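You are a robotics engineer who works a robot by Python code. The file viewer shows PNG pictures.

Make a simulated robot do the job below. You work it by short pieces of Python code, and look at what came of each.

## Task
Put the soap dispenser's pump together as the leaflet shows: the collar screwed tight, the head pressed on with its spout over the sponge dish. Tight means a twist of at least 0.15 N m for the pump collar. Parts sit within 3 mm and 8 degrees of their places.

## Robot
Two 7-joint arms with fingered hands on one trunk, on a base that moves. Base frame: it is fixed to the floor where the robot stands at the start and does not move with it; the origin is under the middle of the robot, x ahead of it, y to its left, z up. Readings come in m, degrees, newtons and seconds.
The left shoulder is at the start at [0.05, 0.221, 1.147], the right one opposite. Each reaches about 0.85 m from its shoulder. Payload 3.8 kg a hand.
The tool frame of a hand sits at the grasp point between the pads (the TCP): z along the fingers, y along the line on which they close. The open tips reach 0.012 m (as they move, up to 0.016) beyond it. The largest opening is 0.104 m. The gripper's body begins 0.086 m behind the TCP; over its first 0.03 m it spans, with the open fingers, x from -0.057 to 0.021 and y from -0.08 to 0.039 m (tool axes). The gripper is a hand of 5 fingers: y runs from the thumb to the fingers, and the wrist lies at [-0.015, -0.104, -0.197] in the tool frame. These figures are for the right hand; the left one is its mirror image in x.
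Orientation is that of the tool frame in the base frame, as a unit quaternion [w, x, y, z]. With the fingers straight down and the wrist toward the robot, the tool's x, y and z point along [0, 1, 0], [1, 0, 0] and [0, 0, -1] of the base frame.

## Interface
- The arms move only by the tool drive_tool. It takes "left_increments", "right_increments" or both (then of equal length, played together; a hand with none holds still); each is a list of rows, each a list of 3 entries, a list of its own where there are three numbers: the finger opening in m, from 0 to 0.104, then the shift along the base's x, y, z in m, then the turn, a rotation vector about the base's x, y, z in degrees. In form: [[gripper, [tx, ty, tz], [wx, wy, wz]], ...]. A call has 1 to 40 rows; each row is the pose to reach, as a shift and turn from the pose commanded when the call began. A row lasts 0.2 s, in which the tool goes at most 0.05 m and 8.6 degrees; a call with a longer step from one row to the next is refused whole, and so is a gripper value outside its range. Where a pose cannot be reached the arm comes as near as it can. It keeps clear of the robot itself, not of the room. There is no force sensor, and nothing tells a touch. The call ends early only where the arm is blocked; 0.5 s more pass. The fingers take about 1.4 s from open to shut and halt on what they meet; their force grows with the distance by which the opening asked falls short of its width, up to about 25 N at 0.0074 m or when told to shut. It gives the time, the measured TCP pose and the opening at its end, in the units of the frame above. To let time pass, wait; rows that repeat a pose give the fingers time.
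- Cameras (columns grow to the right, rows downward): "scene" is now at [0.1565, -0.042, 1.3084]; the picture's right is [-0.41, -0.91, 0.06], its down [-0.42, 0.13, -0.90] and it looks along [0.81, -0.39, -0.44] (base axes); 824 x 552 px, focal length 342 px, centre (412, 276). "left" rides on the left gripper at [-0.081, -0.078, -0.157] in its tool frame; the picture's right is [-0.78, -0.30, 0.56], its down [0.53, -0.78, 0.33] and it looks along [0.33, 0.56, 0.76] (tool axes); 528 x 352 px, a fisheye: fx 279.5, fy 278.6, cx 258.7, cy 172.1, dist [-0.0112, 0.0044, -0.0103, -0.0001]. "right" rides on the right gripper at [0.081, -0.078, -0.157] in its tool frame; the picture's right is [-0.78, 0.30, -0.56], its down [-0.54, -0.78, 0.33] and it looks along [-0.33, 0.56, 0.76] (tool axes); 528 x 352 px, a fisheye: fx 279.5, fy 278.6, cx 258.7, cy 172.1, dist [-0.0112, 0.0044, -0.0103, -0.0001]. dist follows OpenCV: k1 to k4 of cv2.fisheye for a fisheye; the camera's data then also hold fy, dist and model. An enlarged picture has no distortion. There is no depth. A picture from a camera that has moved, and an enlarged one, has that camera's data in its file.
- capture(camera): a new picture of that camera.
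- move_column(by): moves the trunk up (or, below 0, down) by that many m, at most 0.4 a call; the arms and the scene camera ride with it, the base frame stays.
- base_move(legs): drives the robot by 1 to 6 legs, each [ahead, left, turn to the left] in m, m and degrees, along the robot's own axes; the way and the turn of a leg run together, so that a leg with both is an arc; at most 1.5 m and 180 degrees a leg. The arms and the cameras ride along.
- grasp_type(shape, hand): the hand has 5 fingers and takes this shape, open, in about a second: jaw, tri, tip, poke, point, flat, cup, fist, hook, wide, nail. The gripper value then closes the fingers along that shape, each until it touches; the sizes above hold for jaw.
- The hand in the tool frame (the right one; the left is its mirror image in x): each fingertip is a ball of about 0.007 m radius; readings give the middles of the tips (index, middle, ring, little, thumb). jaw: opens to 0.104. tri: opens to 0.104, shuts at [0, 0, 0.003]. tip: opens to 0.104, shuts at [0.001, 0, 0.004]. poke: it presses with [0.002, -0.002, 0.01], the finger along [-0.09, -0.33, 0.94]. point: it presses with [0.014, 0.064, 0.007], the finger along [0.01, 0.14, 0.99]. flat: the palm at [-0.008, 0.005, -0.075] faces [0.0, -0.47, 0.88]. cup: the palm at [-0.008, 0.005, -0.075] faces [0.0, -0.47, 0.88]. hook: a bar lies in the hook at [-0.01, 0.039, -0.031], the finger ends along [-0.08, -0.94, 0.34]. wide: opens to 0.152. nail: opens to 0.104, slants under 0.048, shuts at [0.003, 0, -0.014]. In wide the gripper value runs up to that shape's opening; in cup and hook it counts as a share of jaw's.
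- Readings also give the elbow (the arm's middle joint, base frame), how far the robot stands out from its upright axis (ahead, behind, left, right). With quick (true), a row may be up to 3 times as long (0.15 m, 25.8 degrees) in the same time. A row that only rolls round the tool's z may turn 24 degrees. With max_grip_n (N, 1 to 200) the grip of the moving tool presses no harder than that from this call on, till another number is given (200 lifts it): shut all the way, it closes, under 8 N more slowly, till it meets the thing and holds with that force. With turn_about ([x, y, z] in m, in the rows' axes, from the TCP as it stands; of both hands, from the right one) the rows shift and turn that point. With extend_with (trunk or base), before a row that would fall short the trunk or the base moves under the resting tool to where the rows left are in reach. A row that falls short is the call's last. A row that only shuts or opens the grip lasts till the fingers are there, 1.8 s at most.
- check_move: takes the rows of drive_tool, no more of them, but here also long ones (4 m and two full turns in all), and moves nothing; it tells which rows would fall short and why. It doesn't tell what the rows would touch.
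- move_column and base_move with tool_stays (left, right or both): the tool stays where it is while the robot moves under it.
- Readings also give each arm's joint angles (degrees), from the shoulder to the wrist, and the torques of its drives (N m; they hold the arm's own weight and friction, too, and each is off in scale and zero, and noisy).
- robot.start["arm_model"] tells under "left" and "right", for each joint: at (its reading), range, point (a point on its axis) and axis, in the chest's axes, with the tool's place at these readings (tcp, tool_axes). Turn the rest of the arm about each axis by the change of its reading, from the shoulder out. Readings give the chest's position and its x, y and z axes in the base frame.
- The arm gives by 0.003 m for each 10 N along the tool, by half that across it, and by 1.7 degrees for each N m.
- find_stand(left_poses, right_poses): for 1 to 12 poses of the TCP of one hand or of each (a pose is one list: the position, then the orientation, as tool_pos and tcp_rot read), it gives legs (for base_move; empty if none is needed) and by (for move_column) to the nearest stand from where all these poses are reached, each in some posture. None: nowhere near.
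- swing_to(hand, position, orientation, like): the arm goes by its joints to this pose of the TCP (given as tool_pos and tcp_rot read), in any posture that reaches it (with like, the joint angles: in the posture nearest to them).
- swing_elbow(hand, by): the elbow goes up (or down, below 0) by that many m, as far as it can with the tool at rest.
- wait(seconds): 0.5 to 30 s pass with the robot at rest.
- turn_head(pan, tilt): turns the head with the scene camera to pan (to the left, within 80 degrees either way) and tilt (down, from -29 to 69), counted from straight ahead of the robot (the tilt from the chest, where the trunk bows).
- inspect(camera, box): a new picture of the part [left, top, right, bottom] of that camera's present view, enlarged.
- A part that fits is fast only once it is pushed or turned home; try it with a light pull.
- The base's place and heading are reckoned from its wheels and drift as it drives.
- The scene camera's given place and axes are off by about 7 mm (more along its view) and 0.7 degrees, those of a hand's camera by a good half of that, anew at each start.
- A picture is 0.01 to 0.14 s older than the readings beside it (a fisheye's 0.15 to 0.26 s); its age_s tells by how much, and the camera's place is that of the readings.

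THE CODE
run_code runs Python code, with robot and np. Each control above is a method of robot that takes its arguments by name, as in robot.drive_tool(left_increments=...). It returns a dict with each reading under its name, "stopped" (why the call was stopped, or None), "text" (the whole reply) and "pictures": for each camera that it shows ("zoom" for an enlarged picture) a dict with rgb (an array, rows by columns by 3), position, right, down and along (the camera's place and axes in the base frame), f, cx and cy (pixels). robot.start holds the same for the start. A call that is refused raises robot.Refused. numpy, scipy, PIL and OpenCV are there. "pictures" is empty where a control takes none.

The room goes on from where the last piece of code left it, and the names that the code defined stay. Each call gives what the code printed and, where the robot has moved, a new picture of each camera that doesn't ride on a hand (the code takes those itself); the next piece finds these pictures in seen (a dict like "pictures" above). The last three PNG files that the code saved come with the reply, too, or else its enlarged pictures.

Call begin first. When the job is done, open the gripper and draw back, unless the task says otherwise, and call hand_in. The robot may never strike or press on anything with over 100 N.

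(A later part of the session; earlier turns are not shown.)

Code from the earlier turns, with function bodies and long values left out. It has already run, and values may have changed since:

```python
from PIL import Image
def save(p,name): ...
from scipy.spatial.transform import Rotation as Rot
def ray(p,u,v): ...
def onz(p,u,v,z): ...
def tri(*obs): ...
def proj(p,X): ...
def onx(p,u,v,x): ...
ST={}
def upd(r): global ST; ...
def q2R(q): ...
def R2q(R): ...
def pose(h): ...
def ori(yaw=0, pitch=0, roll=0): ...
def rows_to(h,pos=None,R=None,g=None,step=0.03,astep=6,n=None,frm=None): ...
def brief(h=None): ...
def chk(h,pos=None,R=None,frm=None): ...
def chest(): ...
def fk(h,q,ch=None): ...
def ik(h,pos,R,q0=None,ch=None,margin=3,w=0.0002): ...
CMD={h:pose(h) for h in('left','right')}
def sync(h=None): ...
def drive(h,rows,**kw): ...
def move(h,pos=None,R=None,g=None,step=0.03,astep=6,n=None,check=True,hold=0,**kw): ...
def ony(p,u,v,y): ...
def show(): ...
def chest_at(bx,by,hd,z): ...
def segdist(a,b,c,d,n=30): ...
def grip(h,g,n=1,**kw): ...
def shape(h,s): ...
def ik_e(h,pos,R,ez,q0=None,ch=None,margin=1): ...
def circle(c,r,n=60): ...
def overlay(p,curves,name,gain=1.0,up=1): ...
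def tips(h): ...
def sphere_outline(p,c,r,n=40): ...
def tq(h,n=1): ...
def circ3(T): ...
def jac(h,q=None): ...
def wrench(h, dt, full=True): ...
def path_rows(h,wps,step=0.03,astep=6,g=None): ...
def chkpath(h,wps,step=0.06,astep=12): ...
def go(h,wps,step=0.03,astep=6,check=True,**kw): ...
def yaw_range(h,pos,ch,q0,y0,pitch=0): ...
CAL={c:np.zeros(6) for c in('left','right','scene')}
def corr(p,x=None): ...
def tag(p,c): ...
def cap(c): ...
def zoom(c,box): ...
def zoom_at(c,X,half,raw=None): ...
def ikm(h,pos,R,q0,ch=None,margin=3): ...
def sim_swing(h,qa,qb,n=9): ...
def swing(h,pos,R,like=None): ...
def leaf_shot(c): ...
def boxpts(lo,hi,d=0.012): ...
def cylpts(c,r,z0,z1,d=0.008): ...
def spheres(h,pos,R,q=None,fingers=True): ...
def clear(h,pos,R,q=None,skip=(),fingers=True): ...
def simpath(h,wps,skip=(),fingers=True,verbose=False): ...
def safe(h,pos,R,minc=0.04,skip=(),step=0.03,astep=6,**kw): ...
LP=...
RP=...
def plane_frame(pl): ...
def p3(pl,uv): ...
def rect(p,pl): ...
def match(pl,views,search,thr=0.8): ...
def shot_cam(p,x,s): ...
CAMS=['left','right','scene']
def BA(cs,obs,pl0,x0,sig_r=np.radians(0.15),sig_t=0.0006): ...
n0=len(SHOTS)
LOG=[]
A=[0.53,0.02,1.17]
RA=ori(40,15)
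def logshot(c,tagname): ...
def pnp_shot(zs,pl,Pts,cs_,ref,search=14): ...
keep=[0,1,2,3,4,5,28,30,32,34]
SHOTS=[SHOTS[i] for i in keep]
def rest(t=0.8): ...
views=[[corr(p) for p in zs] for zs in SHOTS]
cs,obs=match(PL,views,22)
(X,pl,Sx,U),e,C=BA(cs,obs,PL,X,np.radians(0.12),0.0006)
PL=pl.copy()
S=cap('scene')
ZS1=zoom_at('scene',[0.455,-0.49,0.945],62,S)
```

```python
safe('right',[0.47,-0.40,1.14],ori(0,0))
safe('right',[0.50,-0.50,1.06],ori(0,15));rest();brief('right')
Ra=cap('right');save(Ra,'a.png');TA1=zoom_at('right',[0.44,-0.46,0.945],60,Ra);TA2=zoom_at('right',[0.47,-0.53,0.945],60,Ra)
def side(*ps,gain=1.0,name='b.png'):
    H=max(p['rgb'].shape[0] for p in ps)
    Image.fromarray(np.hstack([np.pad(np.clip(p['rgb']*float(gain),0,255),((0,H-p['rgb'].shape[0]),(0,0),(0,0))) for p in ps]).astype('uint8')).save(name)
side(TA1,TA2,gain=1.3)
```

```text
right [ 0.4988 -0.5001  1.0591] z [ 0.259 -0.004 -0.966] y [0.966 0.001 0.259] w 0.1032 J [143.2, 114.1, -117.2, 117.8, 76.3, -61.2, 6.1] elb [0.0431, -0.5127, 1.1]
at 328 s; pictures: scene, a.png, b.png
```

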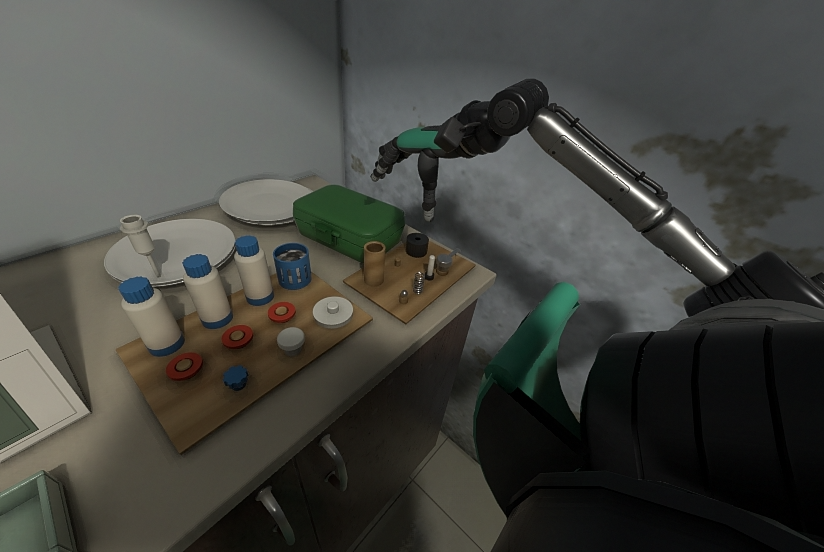

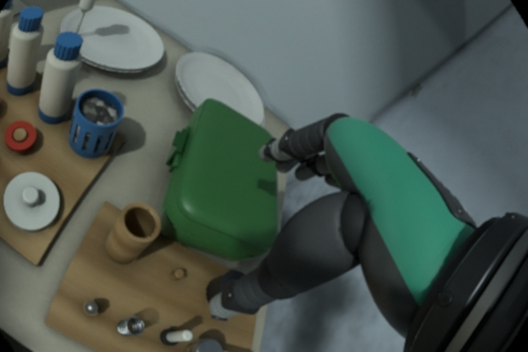

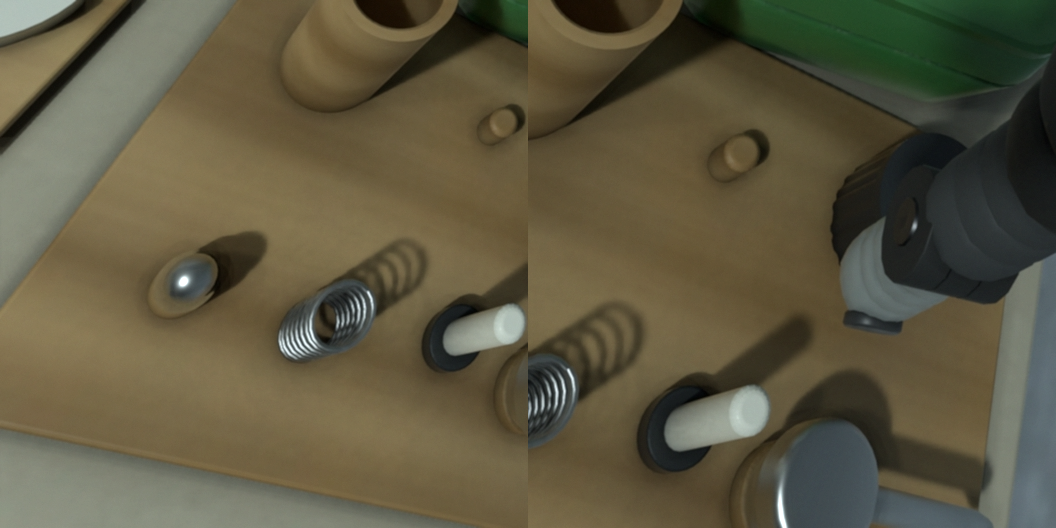

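```python
safe('right',[0.46,-0.44,1.06],ori(-35,15));rest();brief('right')
Rb=cap('right');TB1=zoom_at('right',[0.44,-0.46,0.945],50,Rb);TB2=zoom_at('right',[0.47,-0.53,0.945],50,Rb)
side(TB1,TB2,gain=1.3,name='a.png')
safe('right',[0.47,-0.53,1.06],ori(40,0));rest();brief('right')
Rc=cap('right');TC1=zoom_at('right',[0.44,-0.46,0.945],50,Rc);TC2=zoom_at('right',[0.47,-0.53,0.945],50,Rc)
side(TC1,TC2,gain=1.3,name='b.png');side(Rb,Rc,name='c.png')
```

```text
right [ 0.4595 -0.4393  1.0589] z [ 0.212 -0.15  -0.966] y [ 0.789 -0.557  0.259] w 0.1032 J [140.1, 108.4, -119.1, 141.6, 43.9, -87.5, 64.6] elb [0.06, -0.5245, 1.12]
right [ 0.4691 -0.5297  1.0601] z [ 0.007 -0.003 -1.   ] y [0.768 0.641 0.003] w 0.1032 J [143.0, 99.1, -117.1, 90.7, 110.1, -82.9, -45.5] elb [0.0937, -0.5278, 1.1527]
at 335 s; pictures: scene, a.png, b.png, c.png
```

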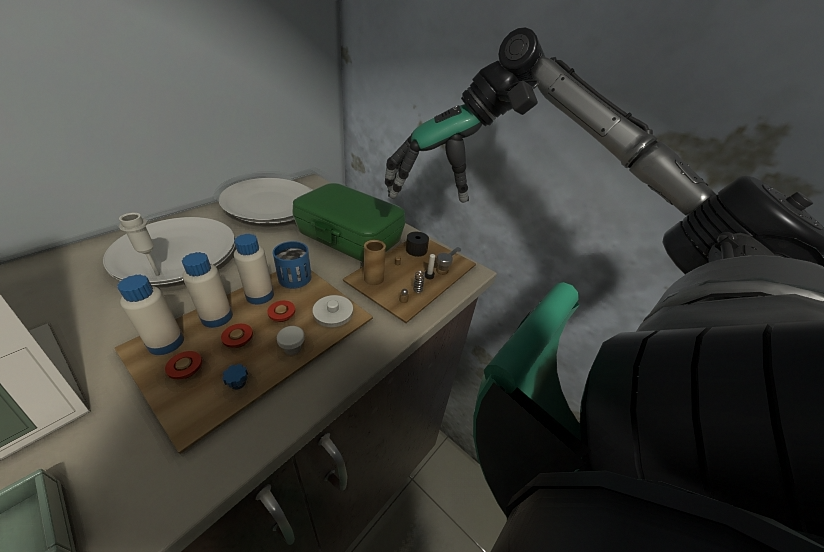

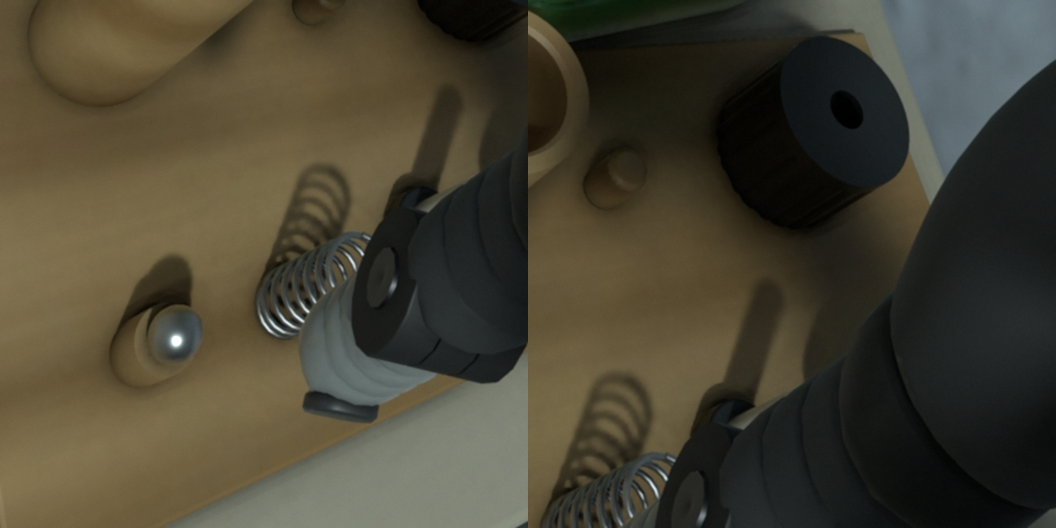

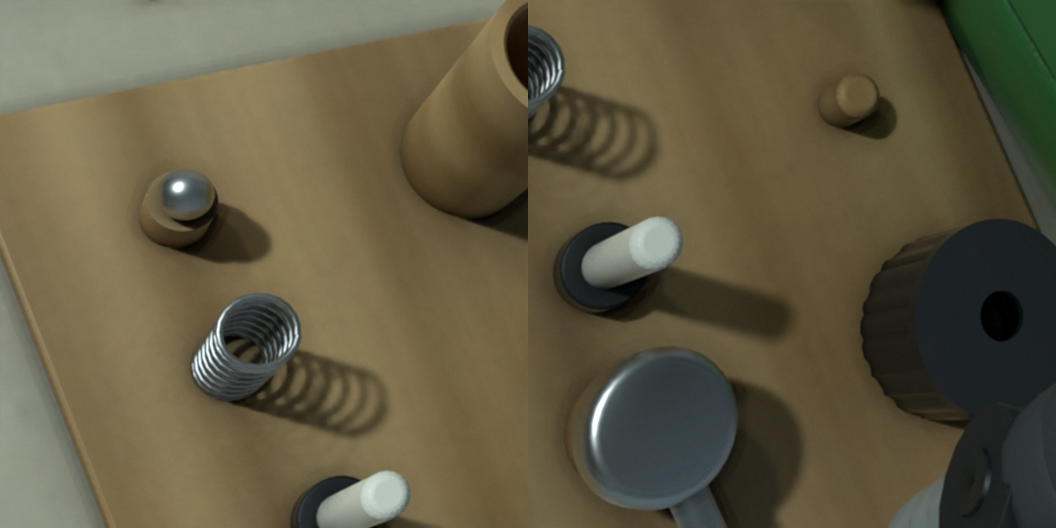

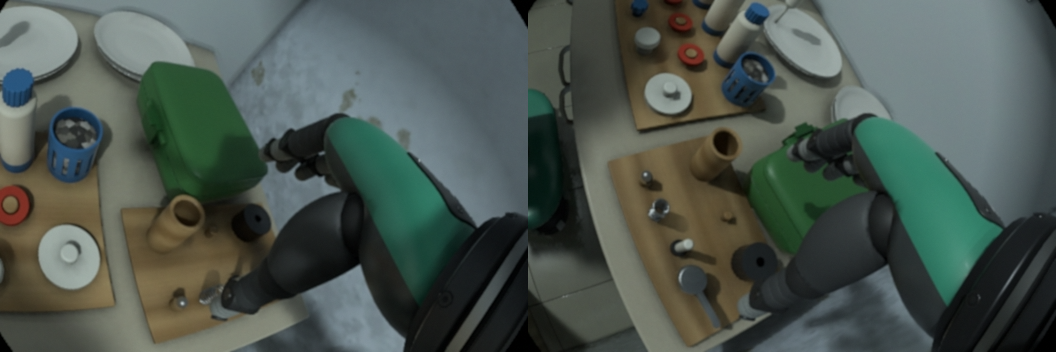

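```python
def wid(p,a,b,X):
    d=np.linalg.norm(X-p['position']);return d*np.arccos(np.clip(ray(p,*a)[1]@ray(p,*b)[1],-1,1))
ball=tri((ZS1,375.5,408),(TA1,189,279),(TB1,174.5,334),(TC1,187,194.5));print('ball',ball,wid(TC1,(161,194.5),(213.5,194.5),ball[0]))
spr=tri((ZS1,443,326),(TA1,346,312),(TC1,258,333));print('spring top',spr,wid(TC1,(216,333),(300,333),spr[0]))
sprb=tri((ZS1,436,397),(TC1,230,363));print('spring bot',sprb)
pis=tri((ZS1,499.5,245),(TA2,749-528,410),(TC2,656-528,241));print('piston top',pis,wid(ZS1,(483,280),(508,282),pis[0]))
pisb=tri((ZS1,488,324),(TA2,680-528,428),(TC2,603-528,264));print('piston disc',pisb,wid(ZS1,(467,328),(509,328),pisb[0]))
col=tri((ZS1,435,165),(TB2,846-528,110),(TC2,1001-528,316));print('collar',col,wid(ZS1,(385,165),(485,165),col[0]),wid(ZS1,(423,165),(448,165),col[0]))
hed=tri((ZS1,553,254),(TC2,663-528,423));print('head',hed,wid(ZS1,(518,262),(588,265),hed[0]))
print('spout',tri((ZS1,620,213),(Rc,716-528,324)))
print('tray corner',tri((ZS1,383,540),(Rb,152,338),(Rc,611-528,162)))
print('tube',tri((ZS1,244,203),(Rb,186,213),(Rc,725-528,143)))
print('collar bottom',ony(ZS1,430,249,col[0][1]+0.019))
```

```text
ball (array([ 0.4273, -0.4357,  0.9281]), [0.0011, 0.001, 0.0004, 0.0013]) 0.010591455305454973
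spring top (array([ 0.4269, -0.4742,  0.9457]), [0.0006, 0.0005, 0.0004]) 0.016250949266996124
spring bot (array([ 0.4265, -0.4739,  0.9101]), [0.0014, 0.0014])
piston top (array([ 0.4339, -0.5165,  0.9593]), [0.001, 0.0008, 0.0011]) 0.01001397898287883
piston disc (array([ 0.4337, -0.5165,  0.9188]), [0.0012, 0.0008, 0.0012]) 0.017449740127513002
collar (array([ 0.5047, -0.5667,  0.9409]), [0.0009, 0.0003, 0.0006]) 0.04485598547697043 0.011217598355145722
head (array([ 0.4278, -0.55  ,  0.9412]), [0.0009, 0.0009]) 0.029235148121608958
spout (array([ 0.4281, -0.6026,  0.9367]), [0.0013, 0.0013])
tray corner (array([ 0.3969, -0.4024,  0.9046]), [0.004, 0.0026, 0.0017])
tube (array([ 0.5014, -0.4396,  0.9814]), [0.0012, 0.0012, 0.0])
collar bottom [ 0.4877 -0.5477  0.9126]
at 335 s; pictures: none, as the robot has not moved
```

```python
PARTS=dict(ball=ball[0],spring=spr[0],piston=pis[0],collar=col[0],head=hed[0])
safe('right',[0.50,-0.40,1.15],ori(20,10))
safe('right',[0.70,-0.26,1.12],ori(10,20));upd(robot.turn_head(pan=-18,tilt=22));rest();brief('right')
Ra=cap('right');PA=zoom_at('right',[0.75,-0.18,0.98],55,Ra)
S=cap('scene');PS=zoom_at('scene',[0.75,-0.18,0.98],46,S);save(PS,'a.png');side(Ra,PA,gain=1.2)
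```

```text
right [ 0.6999 -0.2601  1.1192] z [ 0.335  0.055 -0.941] y [0.927 0.159 0.34 ] w 0.1032 J [130.9, 56.8, -118.6, 98.0, 73.5, -40.1, 42.6] elb [0.2556, -0.4724, 1.2676]
at 342 s; pictures: scene, a.png, b.png
```

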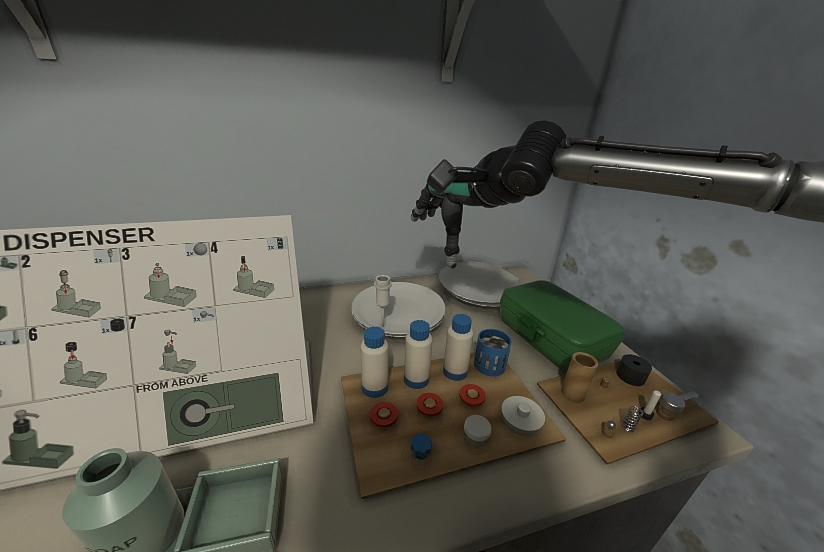

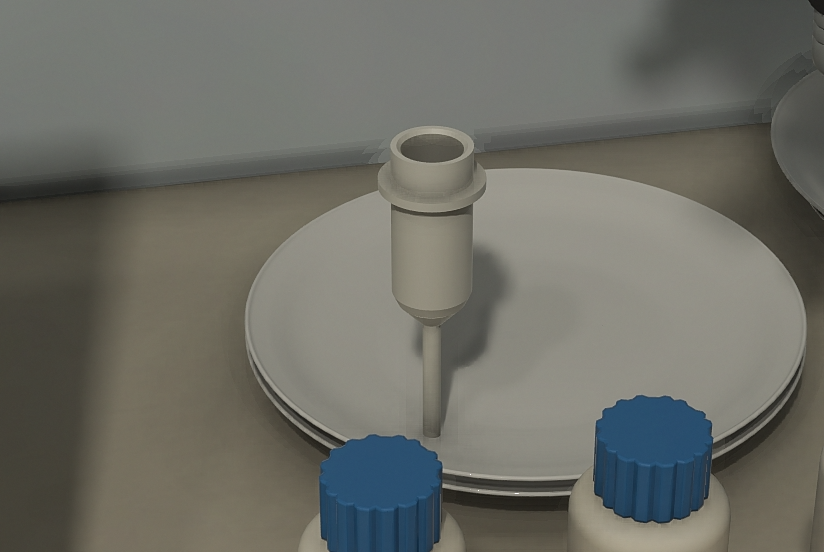

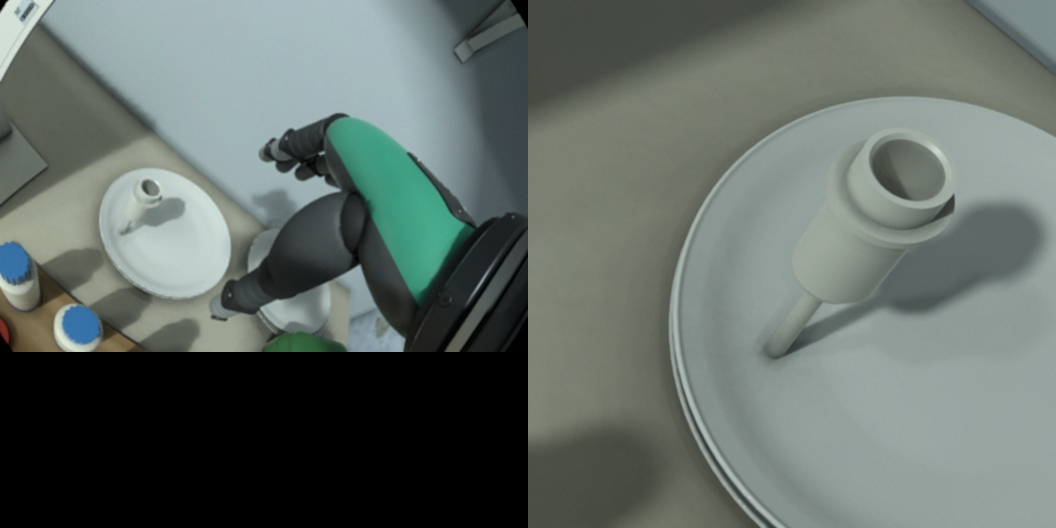

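```python
pt=tri((PS,432.5,146),(PA,907-528,169));pb=tri((PS,431.5,434),(PA,775-528,350));print(pt,pb)
print('OD',wid(PS,(390,146),(475,146),pt[0]),'ID',wid(PS,(401,147),(464,147),pt[0]),'flange',wid(PS,(378,183),(487,183),pt[0]-[0,0,.014]),'barrel',wid(PS,(392,290),(473,290),pt[0]-[0,0,.05]),'tube',wid(PS,(423,400),(441,400),pt[0]-[0,0,.09]))
def on_axis(p,u,v,c,r=0):
    # height at which pixel ray passes the near side of a vertical axis at radius r
    o,d=ray(p,u,v);h=d[:2];t=((np.array(c[:2])-o[:2])@h)/(h@h)-r/np.linalg.norm(h);return o[2]+t*d[2]
c=pt[0]
for nm,v,r in[('flange top',204,0.0155),('flange bot',212,0.0155),('barrel end',311,0.012),('cone end',327,0.003),('tip',437,0.003)]: print(nm,on_axis(PS,432,v,c,r)-c[2])
def rev_curves(top,prof,ax=(0,0,1)):
    ax=np.array(ax,float);ax/=np.linalg.norm(ax);a=np.cross(ax,[1,0,0]);a/=np.linalg.norm(a);b=np.cross(ax,a);t=np.linspace(0,2*np.pi,50)
    return [np.array(top)+ax*z+r*(np.outer(np.cos(t),a)+np.outer(np.sin(t),b)) for z,r in prof]
PUMP=[(0,0.012),(0,0.009),(-0.0135,0.0155),(-0.0165,0.0155),(-0.055,0.012),(-0.114,0.0028)]
overlay(PS,rev_curves(c,PUMP),'a.png');overlay(PA,rev_curves(c,PUMP),'b.png',1.2,1.5)
```

```text
(array([ 0.7461, -0.1853,  1.0283]), [0.0007, 0.0007]) (array([ 0.7491, -0.1855,  0.9181]), [0.0009, 0.0009])
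OD 0.02576494605335888 ID 0.019097490974824684 flange 0.03338694245400169 barrel 0.025474583775774422 tube 0.0058234892638285496
flange top -0.01179132709746189
flange bot -0.014577241594887047
barrel end -0.052354715951414166
cone end -0.06430447401594896
tip -0.10741391063770833
at 342 s; pictures: a.png, b.png
```

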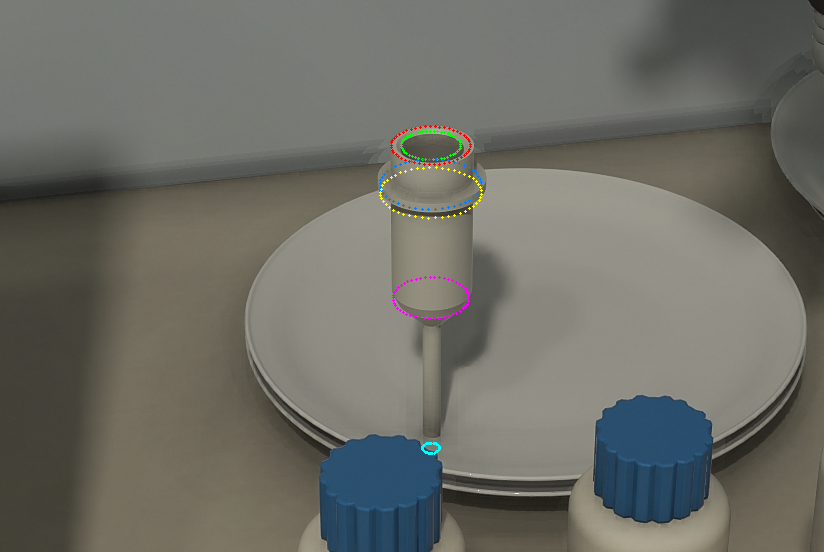

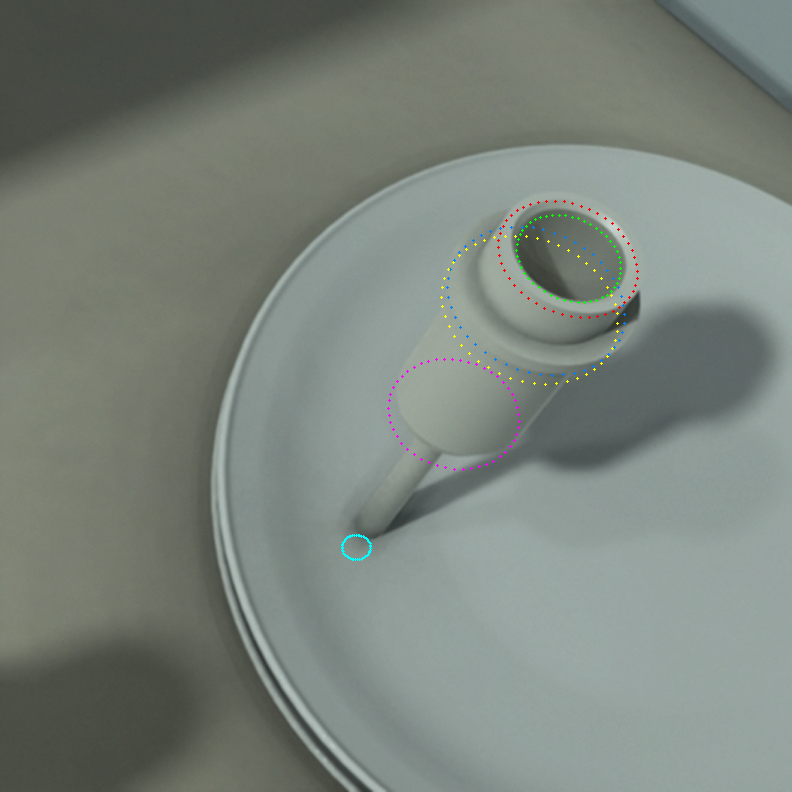

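```python
PUMP=[(0,0.0127),(0,0.0095),(-0.012,0.0166),(-0.0148,0.0166),(-0.052,0.0126),(-0.108,0.0029)]
shape('right','tri');grip('right',0.048);rest();print(ST['right_grip_width'],ST['right_fingertips'])
Rg=ori(20,0);Pt=np.array([0.747,-0.1853,1.0275])
print(simpath('right',[(Pt+[0,0,0.05],Rg),(Pt,Rg)],skip=('pump',),fingers=False))
go('right',[(Pt+[0,0,0.07],Rg)],step=0.02);go('right',[(Pt+[0,0,0.028],Rg)],step=0.012);rest();brief('right')
Ra=cap('right');PA=zoom_at('right',Pt+[0,0,0.005],50,Ra);PS=zoom_at('scene',Pt,46)
T=tips('right')
overlay(PS,rev_curves(Pt,PUMP[:3])+[sphere_outline(PS,T[i],0.007) for i in(0,1,4)],'a.png');overlay(PA,rev_curves(Pt,PUMP[:3])+[sphere_outline(PA,T[i],0.007) for i in(0,1,4)],'b.png',1.2,1.5)
```

```text
0.0473 [[0.0091, 0.0303, 0.0038], [-0.0083, 0.0312, 0.0042], [-0.0249, -0.0069, -0.055], [-0.0357, -0.0077, -0.0609], [-0.0006, -0.0316, 0.0026]]
(0.095, 'bigtray')
right [ 0.7451 -0.1857  1.0543] z [ 0.002 -0.004 -1.   ] y [0.941 0.337 0.001] w 0.0473 J [115.3, 31.1, -110.7, 64.3, 101.6, -51.4, 12.1] elb [0.3516, -0.3667, 1.2571]
at 349 s; pictures: scene, a.png, b.png
```

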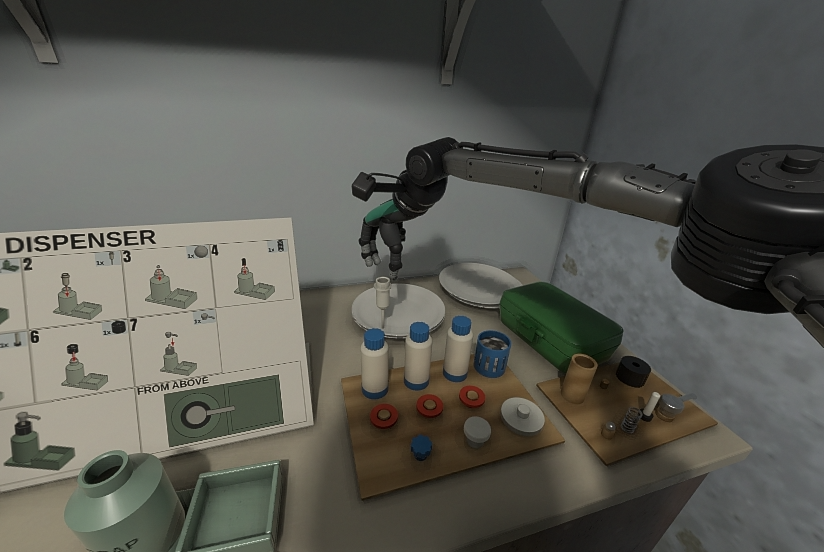

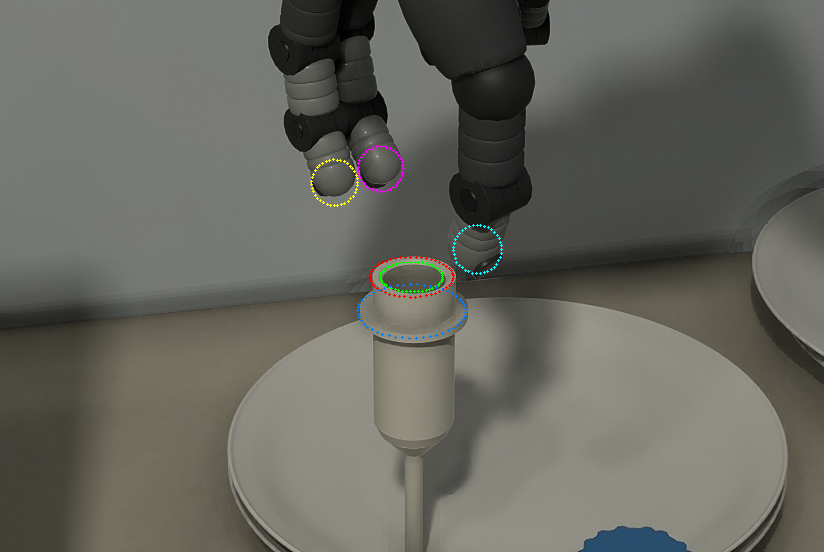

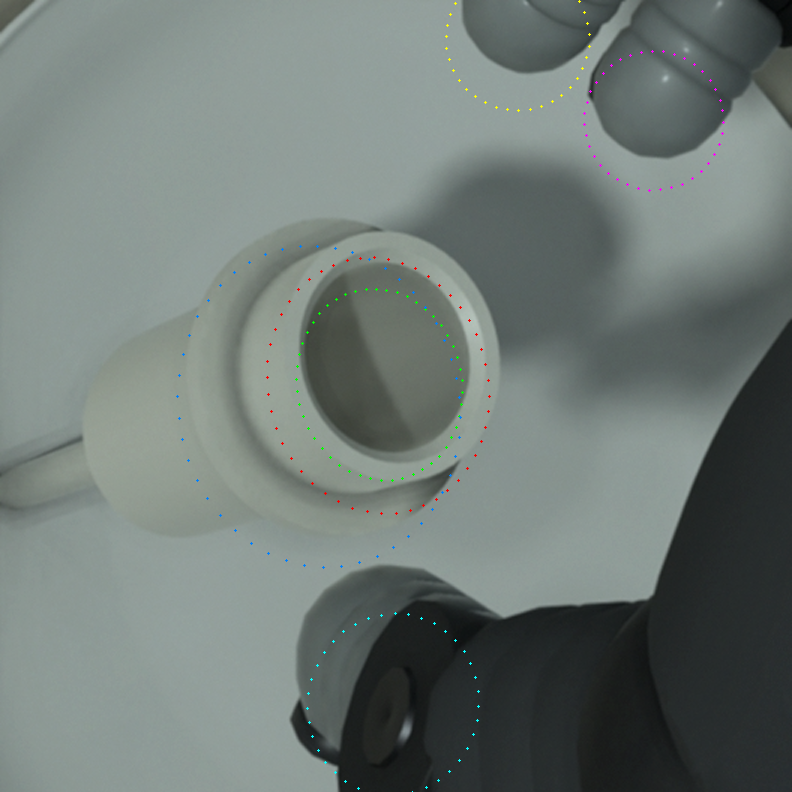

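```python
print({k:v for k,v in PA.items() if k not in('rgb','F','tools')})
print({k:v for k,v in Ra.items() if k not in('rgb','F','tools')})
cur=rev_curves(Pt,PUMP[:2])+[sphere_outline(Ra,T[i],0.007) for i in(0,1,4)]
overlay(Ra,cur,'a.png',1.2,3);Image.open('a.png').crop((500,400,1100,1000)).save('a.png')
Z=zoom_at('right',Pt,85,Ra);overlay(Z,cur,'b.png',1.2,1.5);print({k:v for k,v in Z.items() if k not in('rgb','F','tools')})
```

```text
{'position': array([ 0.6514, -0.1355,  1.2067]), 'right': array([ 0.5315, -0.6351,  0.5605]), 'down': array([-0.5603, -0.7599, -0.3299]), 'along': array([ 0.6354, -0.1387, -0.7596]), 'f': 1356.0, 'cx': 373.8, 'cy': -34.0, 'age_s': 0.221, 'cam': 'right', 'raw': {'position': array([ 0.6464, -0.1324,  1.211 ]), 'right': array([ 0.5371, -0.6288,  0.5623]), 'down': array([-0.5513, -0.7662, -0.3304]), 'along': array([ 0.6386, -0.1326, -0.7581])}}
{'position': array([ 0.6514, -0.1355,  1.2067]), 'right': array([ 0.5315, -0.6351,  0.5605]), 'down': array([-0.5603, -0.7599, -0.3299]), 'along': array([ 0.6354, -0.1387, -0.7596]), 'f': 279.5, 'cx': 258.7, 'cy': 172.1, 'fy': 278.6, 'dist': array([-0.0112,  0.0044, -0.0103, -0.0001]), 'model': 'fisheye', 'age_s': 0.221, 'cam': 'right', 'raw': {'position': array([ 0.6464, -0.1324,  1.211 ]), 'right': array([ 0.5371, -0.6288,  0.5623]), 'down': array([-0.5513, -0.7662, -0.3304]), 'along': array([ 0.6386, -0.1326, -0.7581])}}
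{'position': array([ 0.6514, -0.1355,  1.2067]), 'right': array([ 0.5315, -0.6351,  0.5605]), 'down': array([-0.5603, -0.7599, -0.3299]), 'along': array([ 0.6354, -0.1387, -0.7596]), 'f': 748.5, 'cx': 345.7, 'cy': 76.9, 'age_s': 0.221, 'cam': 'right', 'raw': {'position': array([ 0.6464, -0.1324,  1.211 ]), 'right': array([ 0.5371, -0.6288,  0.5623]), 'down': array([-0.5513, -0.7662, -0.3304]), 'along': array([ 0.6386, -0.1326, -0.7581])}}
at 349 s; pictures: a.png, b.png
```

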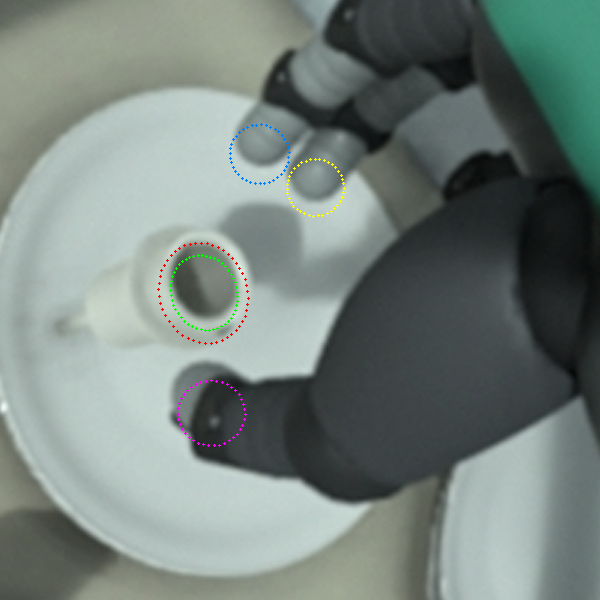

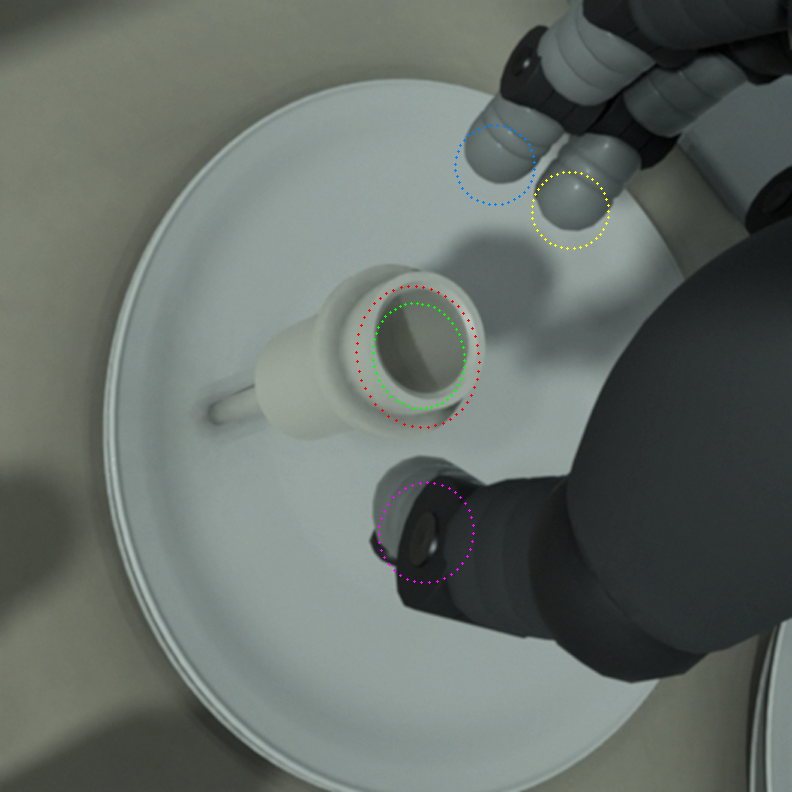

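```python
def mount(p):
    tp,tR=p['tools'][p['cam']];A=Rot.from_matrix(np.stack([p['raw'][k] for k in('right','down','along')],1))
    return tR.inv().apply(p['raw']['position']-tp),tR.inv()*A
for c in('right','left'):
    ps=[z[0] for z in SHOTS if z[0]['cam']==c]+([TA1,TB1,TC1,Ra] if c=='right' else [])
    m0=mount(ps[0])
    for p in ps:
        t,Rm=mount(p);print(c,p['tools'][c][0],(t*1000).round(1),(Rm*m0[1].inv()).as_rotvec(degrees=True).round(2))
for i in range(3):
    rest(0.5);p=cap('right');print(pose('right')[0],ST['right_tcp_rot'],p['raw']['position'],mount(p)[0])
```

```text
right [0.5306 0.0213 1.1689] [  81.4  -77.6 -157.1] [0. 0. 0.]
right [0.5286 0.0227 1.1696] [  80.2  -77.9 -157.4] [-0.02  0.19 -0.25]
right [0.528  0.0206 1.1696] [  82.2  -76.6 -156.7] [-0.14  0.12 -0.03]
right [0.5294 0.0218 1.1678] [  82.1  -77.4 -157.6] [-0.25  0.09  0.12]
right [0.5494 0.0599 1.1392] [  82.   -76.4 -157.3] [-0.02  0.11  0.11]
right [0.5588 0.0806 1.1792] [  83.3  -77.8 -156.1] [-0.02  0.14  0.06]
right [0.5492 0.0515 1.2006] [  81.   -78.3 -156.2] [0.09 0.07 0.1 ]
right [0.55   0.1012 1.1496] [  82.3  -76.9 -156.3] [-0.08  0.14  0.12]
right [0.5285 0.1013 1.1593] [  80.   -76.9 -158.1] [-0.07  0.26 -0.01]
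right [0.5294 0.1208 1.1204] [  82.4  -78.4 -156.5] [-0.26  0.14  0.07]
right [0.4989 0.1008 1.2   ] [  82.   -77.4 -157.7] [-0.04  0.31  0.08]
right [0.4891 0.0509 1.1186] [  82.2  -76.7 -158.5] [-0.09  0.14 -0.05]
right [0.5289 0.0499 1.1505] [  80.4  -75.5 -156.4] [-0.14  0.13  0.03]
right [0.4997 0.1208 1.0991] [  81.3  -77.2 -158.4] [-0.09  0.14 -0.06]
right [0.4696 0.1404 1.1208] [  79.9  -76.2 -156.5] [-0.1   0.03  0.02]
right [ 0.5196 -0.1193  1.1801] [  81.3  -77.  -156.3] [-0.25  0.13  0.06]
right [ 0.4988 -0.5001  1.0591] [  83.2  -77.8 -156.8] [0.   0.13 0.04]
right [ 0.4595 -0.4393  1.0589] [  82.   -77.6 -157.3] [ 0.   -0.02  0.15]
right [ 0.4691 -0.5297  1.0601] [  82.5  -76.2 -156.3] [-0.22  0.15  0.08]
right [ 0.7451 -0.1857  1.0543] [  82.8  -74.9 -157.1] [-0.13  0.01  0.14]
left [0.4625 0.2815 1.1975] [ -81.7  -76.6 -158.3] [0. 0. 0.]
left [0.5431 0.2498 1.1485] [ -81.4  -77.4 -157.9] [-0.22 -0.18 -0.04]
left [0.5533 0.2002 1.1982] [ -81.7  -77.5 -156.9] [-0.06  0.15 -0.14]
left [0.5229 0.2209 1.1288] [ -80.3  -76.9 -157.2] [-0.16 -0.16 -0.05]
left [0.5021 0.1996 1.2191] [ -80.3  -78.6 -158. ] [-0.21 -0.02 -0.12]
left [0.5433 0.1802 1.1584] [ -81.6  -77.4 -157.4] [-0.05 -0.26 -0.  ]
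left [0.5312 0.2193 1.1576] [ -79.   -78.5 -159.2] [-0.24 -0.1  -0.12]
left [0.4918 0.2697 1.1287] [ -79.4  -78.4 -157. ] [-0.03 -0.1   0.  ]
left [0.4226 0.3613 1.2586] [ -82.   -77.  -157.3] [-0.23 -0.09 -0.07]
[ 0.7451 -0.1857  1.0544] [0.002, 0.576, 0.818, -0.001] [ 0.6464 -0.1324  1.2111] [ 0.0828 -0.0749 -0.1571]
[ 0.7451 -0.1857  1.0544] [0.002, 0.576, 0.818, -0.001] [ 0.6465 -0.1325  1.2111] [ 0.0826 -0.0748 -0.1571]
[ 0.7451 -0.1857  1.0543] [0.002, 0.576, 0.818, -0.001] [ 0.6465 -0.1325  1.2111] [ 0.0826 -0.0748 -0.1572]
at 350 s; pictures: scene
```

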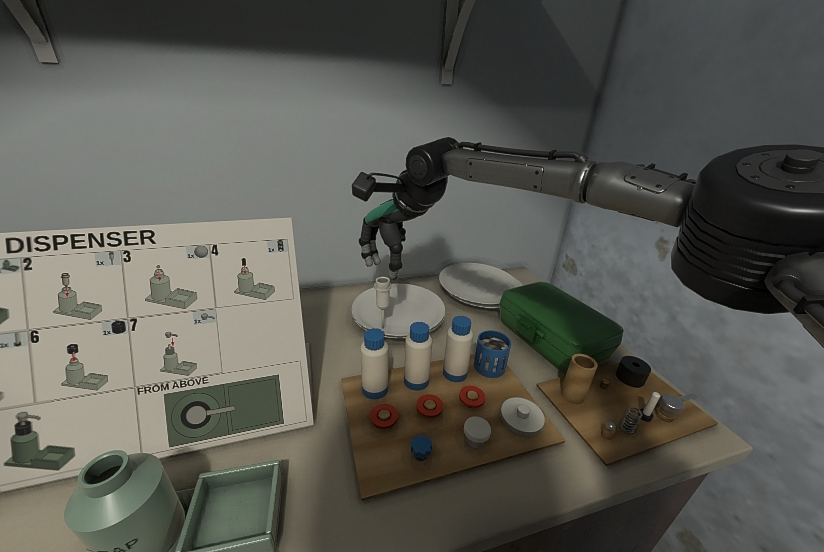

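```python
MOUNT={}
for c in('left','right'):
    ms=[mount(z[0]) for z in SHOTS if z[0]['cam']==c]
    MOUNT[c]=(np.mean([m[0] for m in ms],0),Rot.concatenate([m[1] for m in ms]).mean());print(c,MOUNT[c][0])
D=[];E=[];DR=[];ER=[]
for z,s in zip(SHOTS,Sx):
    p=z[0];c=p['cam']
    if c=='scene':continue
    tp,tR=p['tools'][c];A=Rot.from_matrix(np.stack([p['raw'][k] for k in('right','down','along')],1))
    D.append(tp+tR.apply(MOUNT[c][0])-p['raw']['position']);q=shot_cam(p,CAL[c],s);E.append(q['position']-corr(p)['position'])
    DR.append((tR*MOUNT[c][1]*A.inv()).as_rotvec());ER.append(s[:3])
D,E,DR,ER=map(np.array,(D,E,DR,ER))
k=(D*E).sum()/(D*D).sum();kr=(DR*ER).sum()/(DR*DR).sum();print(k,E.std(),(E-k*D).std(),kr,np.degrees(ER.std()),np.degrees((ER-kr*DR).std()))
```

```text
left [-0.0808 -0.0776 -0.1577]
right [ 0.0815 -0.0771 -0.1571]
0.38788895129176026 0.0005597225464309686 0.00045699827572266076 0.2521914484538949 0.06443445645794539 0.060430951611149565
at 350 s; pictures: none, as the robot has not moved
```

```python
def blend(p):
    c=p['cam']
    if c=='scene' or p.get('blended'): return p
    tp,tR=p['tools'][c];A=Rot.from_matrix(np.stack([p['raw'][k] for k in('right','down','along')],1));mt,mR=MOUNT[c]
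    tR2=A*mR.inv();R=Rot.from_rotvec(0.6*(tR2*tR.inv()).as_rotvec())*tR
    tp2=p['raw']['position']-R.apply(mt);t=0.5*(tp+tp2)
    M=(R*mR).as_matrix();p['raw']=dict(position=t+R.apply(mt),right=M[:,0],down=M[:,1],along=M[:,2]);p['F']=R
    p['tools']=dict(p['tools']);p['tools'][c]=(t,R);p['blended']=True;return p
def tag(p,c):
    p=dict(p);p['cam']=c;p['raw']={k:np.array(p[k],float) for k in('position','right','down','along')}
    p['F']=Rot.from_matrix(np.stack([p['right'],p['down'],p['along']],1)) if c=='scene' else pose(c)[1]
    p['tools']={h:pose(h) for h in('left','right')}
    return corr(blend(p))
SHOTS=[[blend(p) for p in zs] for zs in SHOTS]
(X,pl,Sx,U),e,C=BA(cs,obs,PL,X,np.radians(0.07),0.0004)
print('median px',np.median(e),pl,Sx[:,3:].std(),np.degrees(Sx[:,:3].std()))
for c,x,s in zip(CAMS,X,C): print(c,np.degrees(x[:3]).round(2),(x[3:]*1000).round(1),'+-',np.degrees(s[:3]).round(2),(s[3:]*1000).round(1))
for c,x in zip(CAMS,X): CAL[c]=x.copy()
PL=pl.copy();LEAF=dict(cs=cs,P=p3(PL,cs+U*1000))
Ra=cap('right');PA2=zoom_at('right',Pt+[0,0,0.005],60,Ra);PS2=zoom_at('scene',Pt,46)
def tips(h,p=None):
    t,R=pose(h) if p is None else p['tools'][h];return t+R.apply(np.array(ST[h+'_fingertips']))
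T=tips('right',Ra);print(Ra['tools']['right'][0],CMD['right'][0])
overlay(PS2,rev_curves(Pt,PUMP[:3])+[sphere_outline(PS2,T[i],0.007) for i in(0,1,4)],'a.png');overlay(PA2,rev_curves(Pt,PUMP[:3])+[sphere_outline(PA2,T[i],0.007) for i in(0,1,4)],'b.png',1.2,1.5)
```

```text
median px 0.09813950182284886 [-0.0021 -0.0293  0.008 ] 0.0003697552691422726 0.041857916904619534
left [0.27 0.01 0.37] [-5.  -1.  -8.4] +- [0.04 0.04 0.05] [0.3 0.3 0.4]
right [0.11 0.07 0.6 ] [-4.7  3.2  4.4] +- [0.03 0.03 0.05] [0.2 0.2 0.4]
scene [-0.19  0.23 -0.31] [-1.6  3.3  6.5] +- [0.04 0.04 0.04] [0.3 0.4 0.4]
[ 0.746  -0.1849  1.0544] [ 0.747  -0.1853  1.0555]
at 350 s; pictures: a.png, b.png
```

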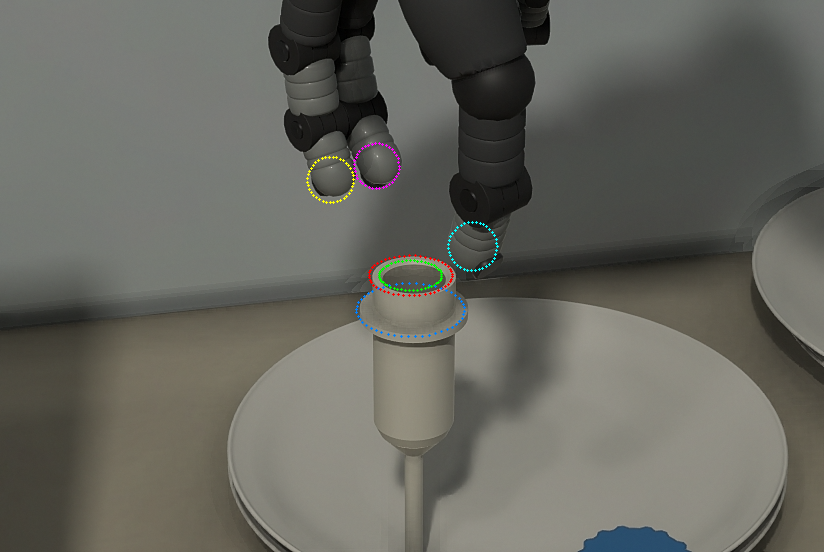

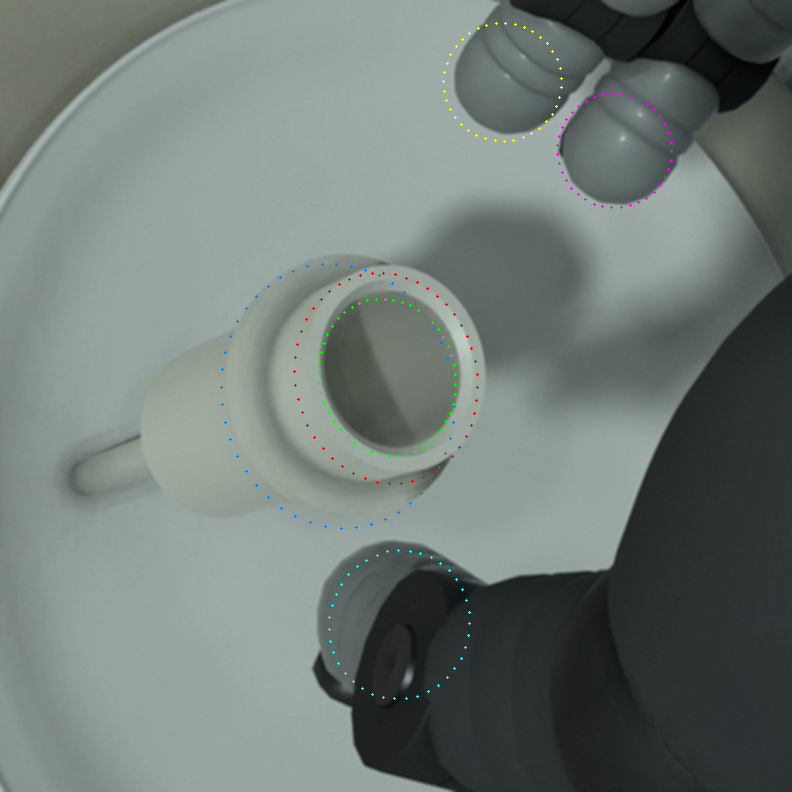

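```python
pt=tri((PS2,413.7,276.5),(PA2,392/1.5,368/1.5),(corr(PS),413.7,276.5));print(pt)
Pt=pt[0];d=Pt-Ra['tools']['right'][0];print(d)
tgt=CMD['right'][0]+d*[1,1,0]*0.7;tgt[2]=Pt[2]-0.0005
print(tgt)
go('right',[(tgt+[0,0,0.015],None),(tgt,None)],step=0.005);rest();brief('right')
Ra=cap('right');PA3=zoom_at('right',Pt,60,Ra);PS3=zoom_at('scene',Pt,46);T=tips('right',Ra);print(Ra['tools']['right'][0],T[[0,1,4]])
overlay(PS3,rev_curves(Pt,PUMP[:3])+[sphere_outline(PS3,T[i],0.007) for i in(0,1,4)],'a.png');overlay(PA3,rev_curves(Pt,PUMP[:3])+[sphere_outline(PA3,T[i],0.007) for i in(0,1,4)],'b.png',1.2,1.5)
```

```text
(array([ 0.749 , -0.1865,  1.0256]), [0.0005, 0.0009, 0.0005])
[ 0.003  -0.0015 -0.0288]
[ 0.7491 -0.1864  1.0251]
right [ 0.748  -0.1856  1.0243] z [ 0.002 -0.004 -1.   ] y [0.941 0.337 0.001] w 0.0473 J [112.2, 31.1, -111.7, 64.5, 100.2, -48.0, 12.7] elb [0.3597, -0.3681, 1.2431]
[ 0.7481 -0.1861  1.025 ] [[ 0.7736 -0.1673  1.0211]
 [ 0.7803 -0.1834  1.0208]
 [ 0.7185 -0.1973  1.0223]]
at 353 s; pictures: scene, a.png, b.png
```

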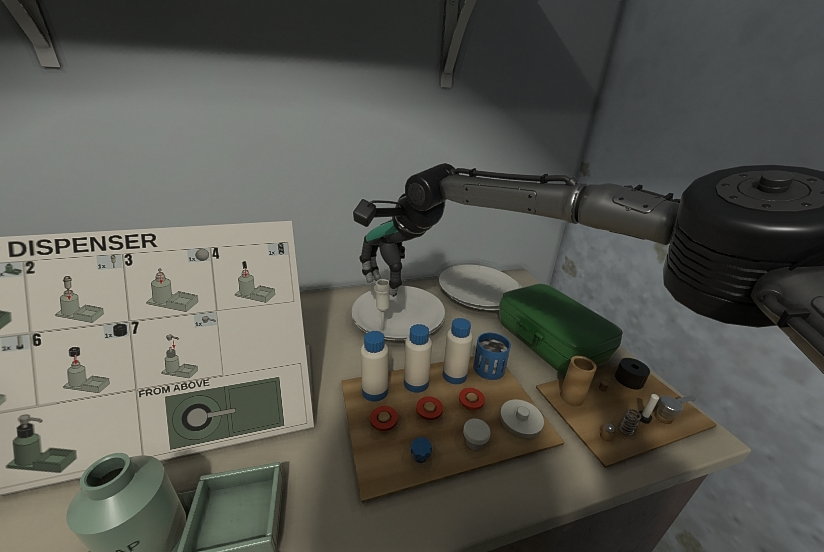

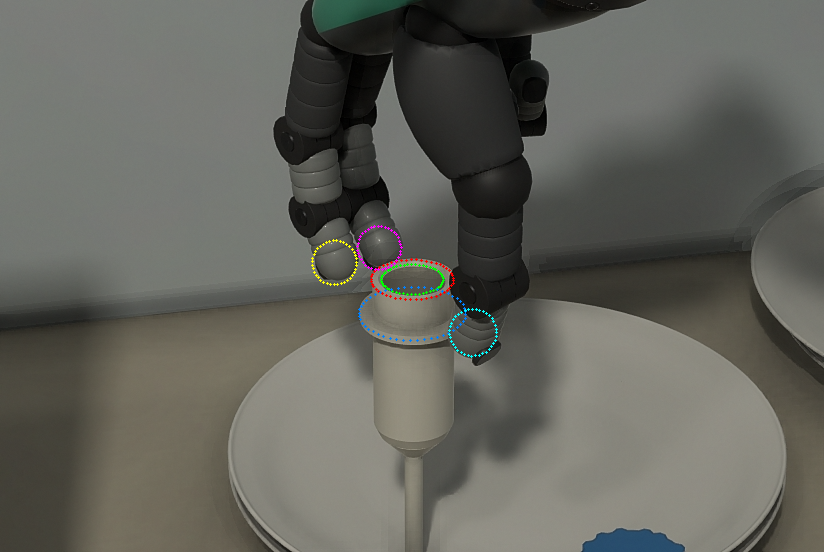

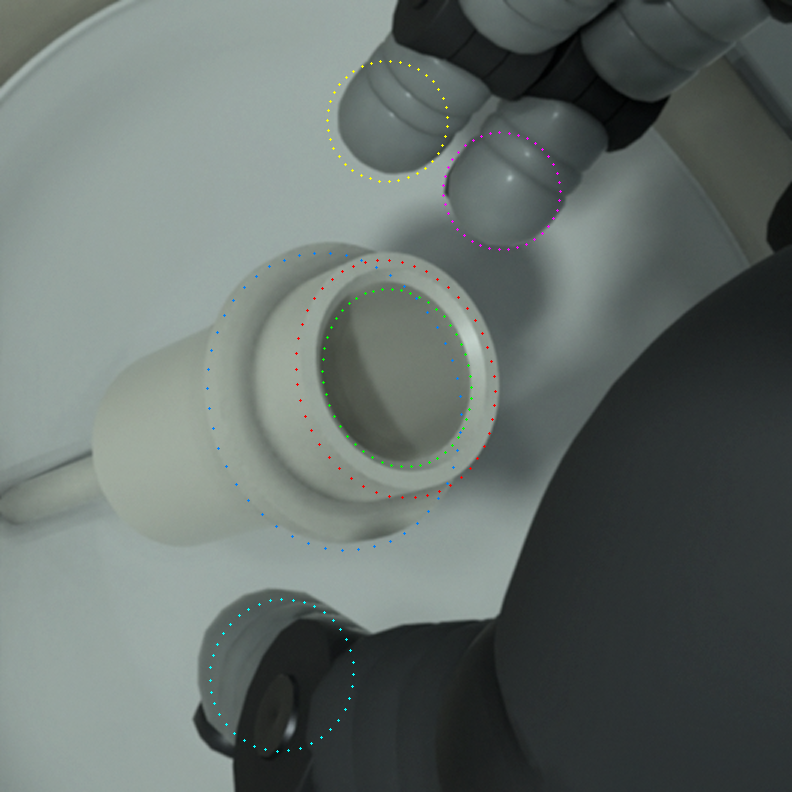

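```python
move('right',CMD['right'][0]+[0.0003,0,-0.001]);rest(0.5)
grip('right',0.0,max_grip_n=5);rest();print(ST['right_grip_width'],ST['right_fingertips'],circ3(ST['right_fingertips']));brief('right')
Ra=cap('right');PA3=zoom_at('right',Pt,60,Ra);PS3=zoom_at('scene',Pt-[0,0,0.04],46);T=tips('right',Ra)
overlay(PS3,rev_curves(Pt,PUMP),'a.png');overlay(PA3,rev_curves(Pt,PUMP[:3]),'b.png',1.2,1.5)
```

```text
0.0175 [[0.0095, 0.0142, 0.004], [-0.0093, 0.0166, 0.0042], [-0.0248, -0.0065, -0.0618], [-0.0361, -0.0067, -0.0682], [-0.0003, -0.0208, 0.0031]] (array([-0.002 , -0.0014]), np.float64(0.019440757760457283))
right [ 0.7486 -0.1865  1.023 ] z [ 0.007 -0.005 -1.   ] y [0.942 0.336 0.005] w 0.0175 J [112.1, 31.1, -111.7, 64.5, 100.1, -47.9, 12.8] elb [0.3537, -0.3701, 1.2461]
at 356 s; pictures: scene, a.png, b.png
```

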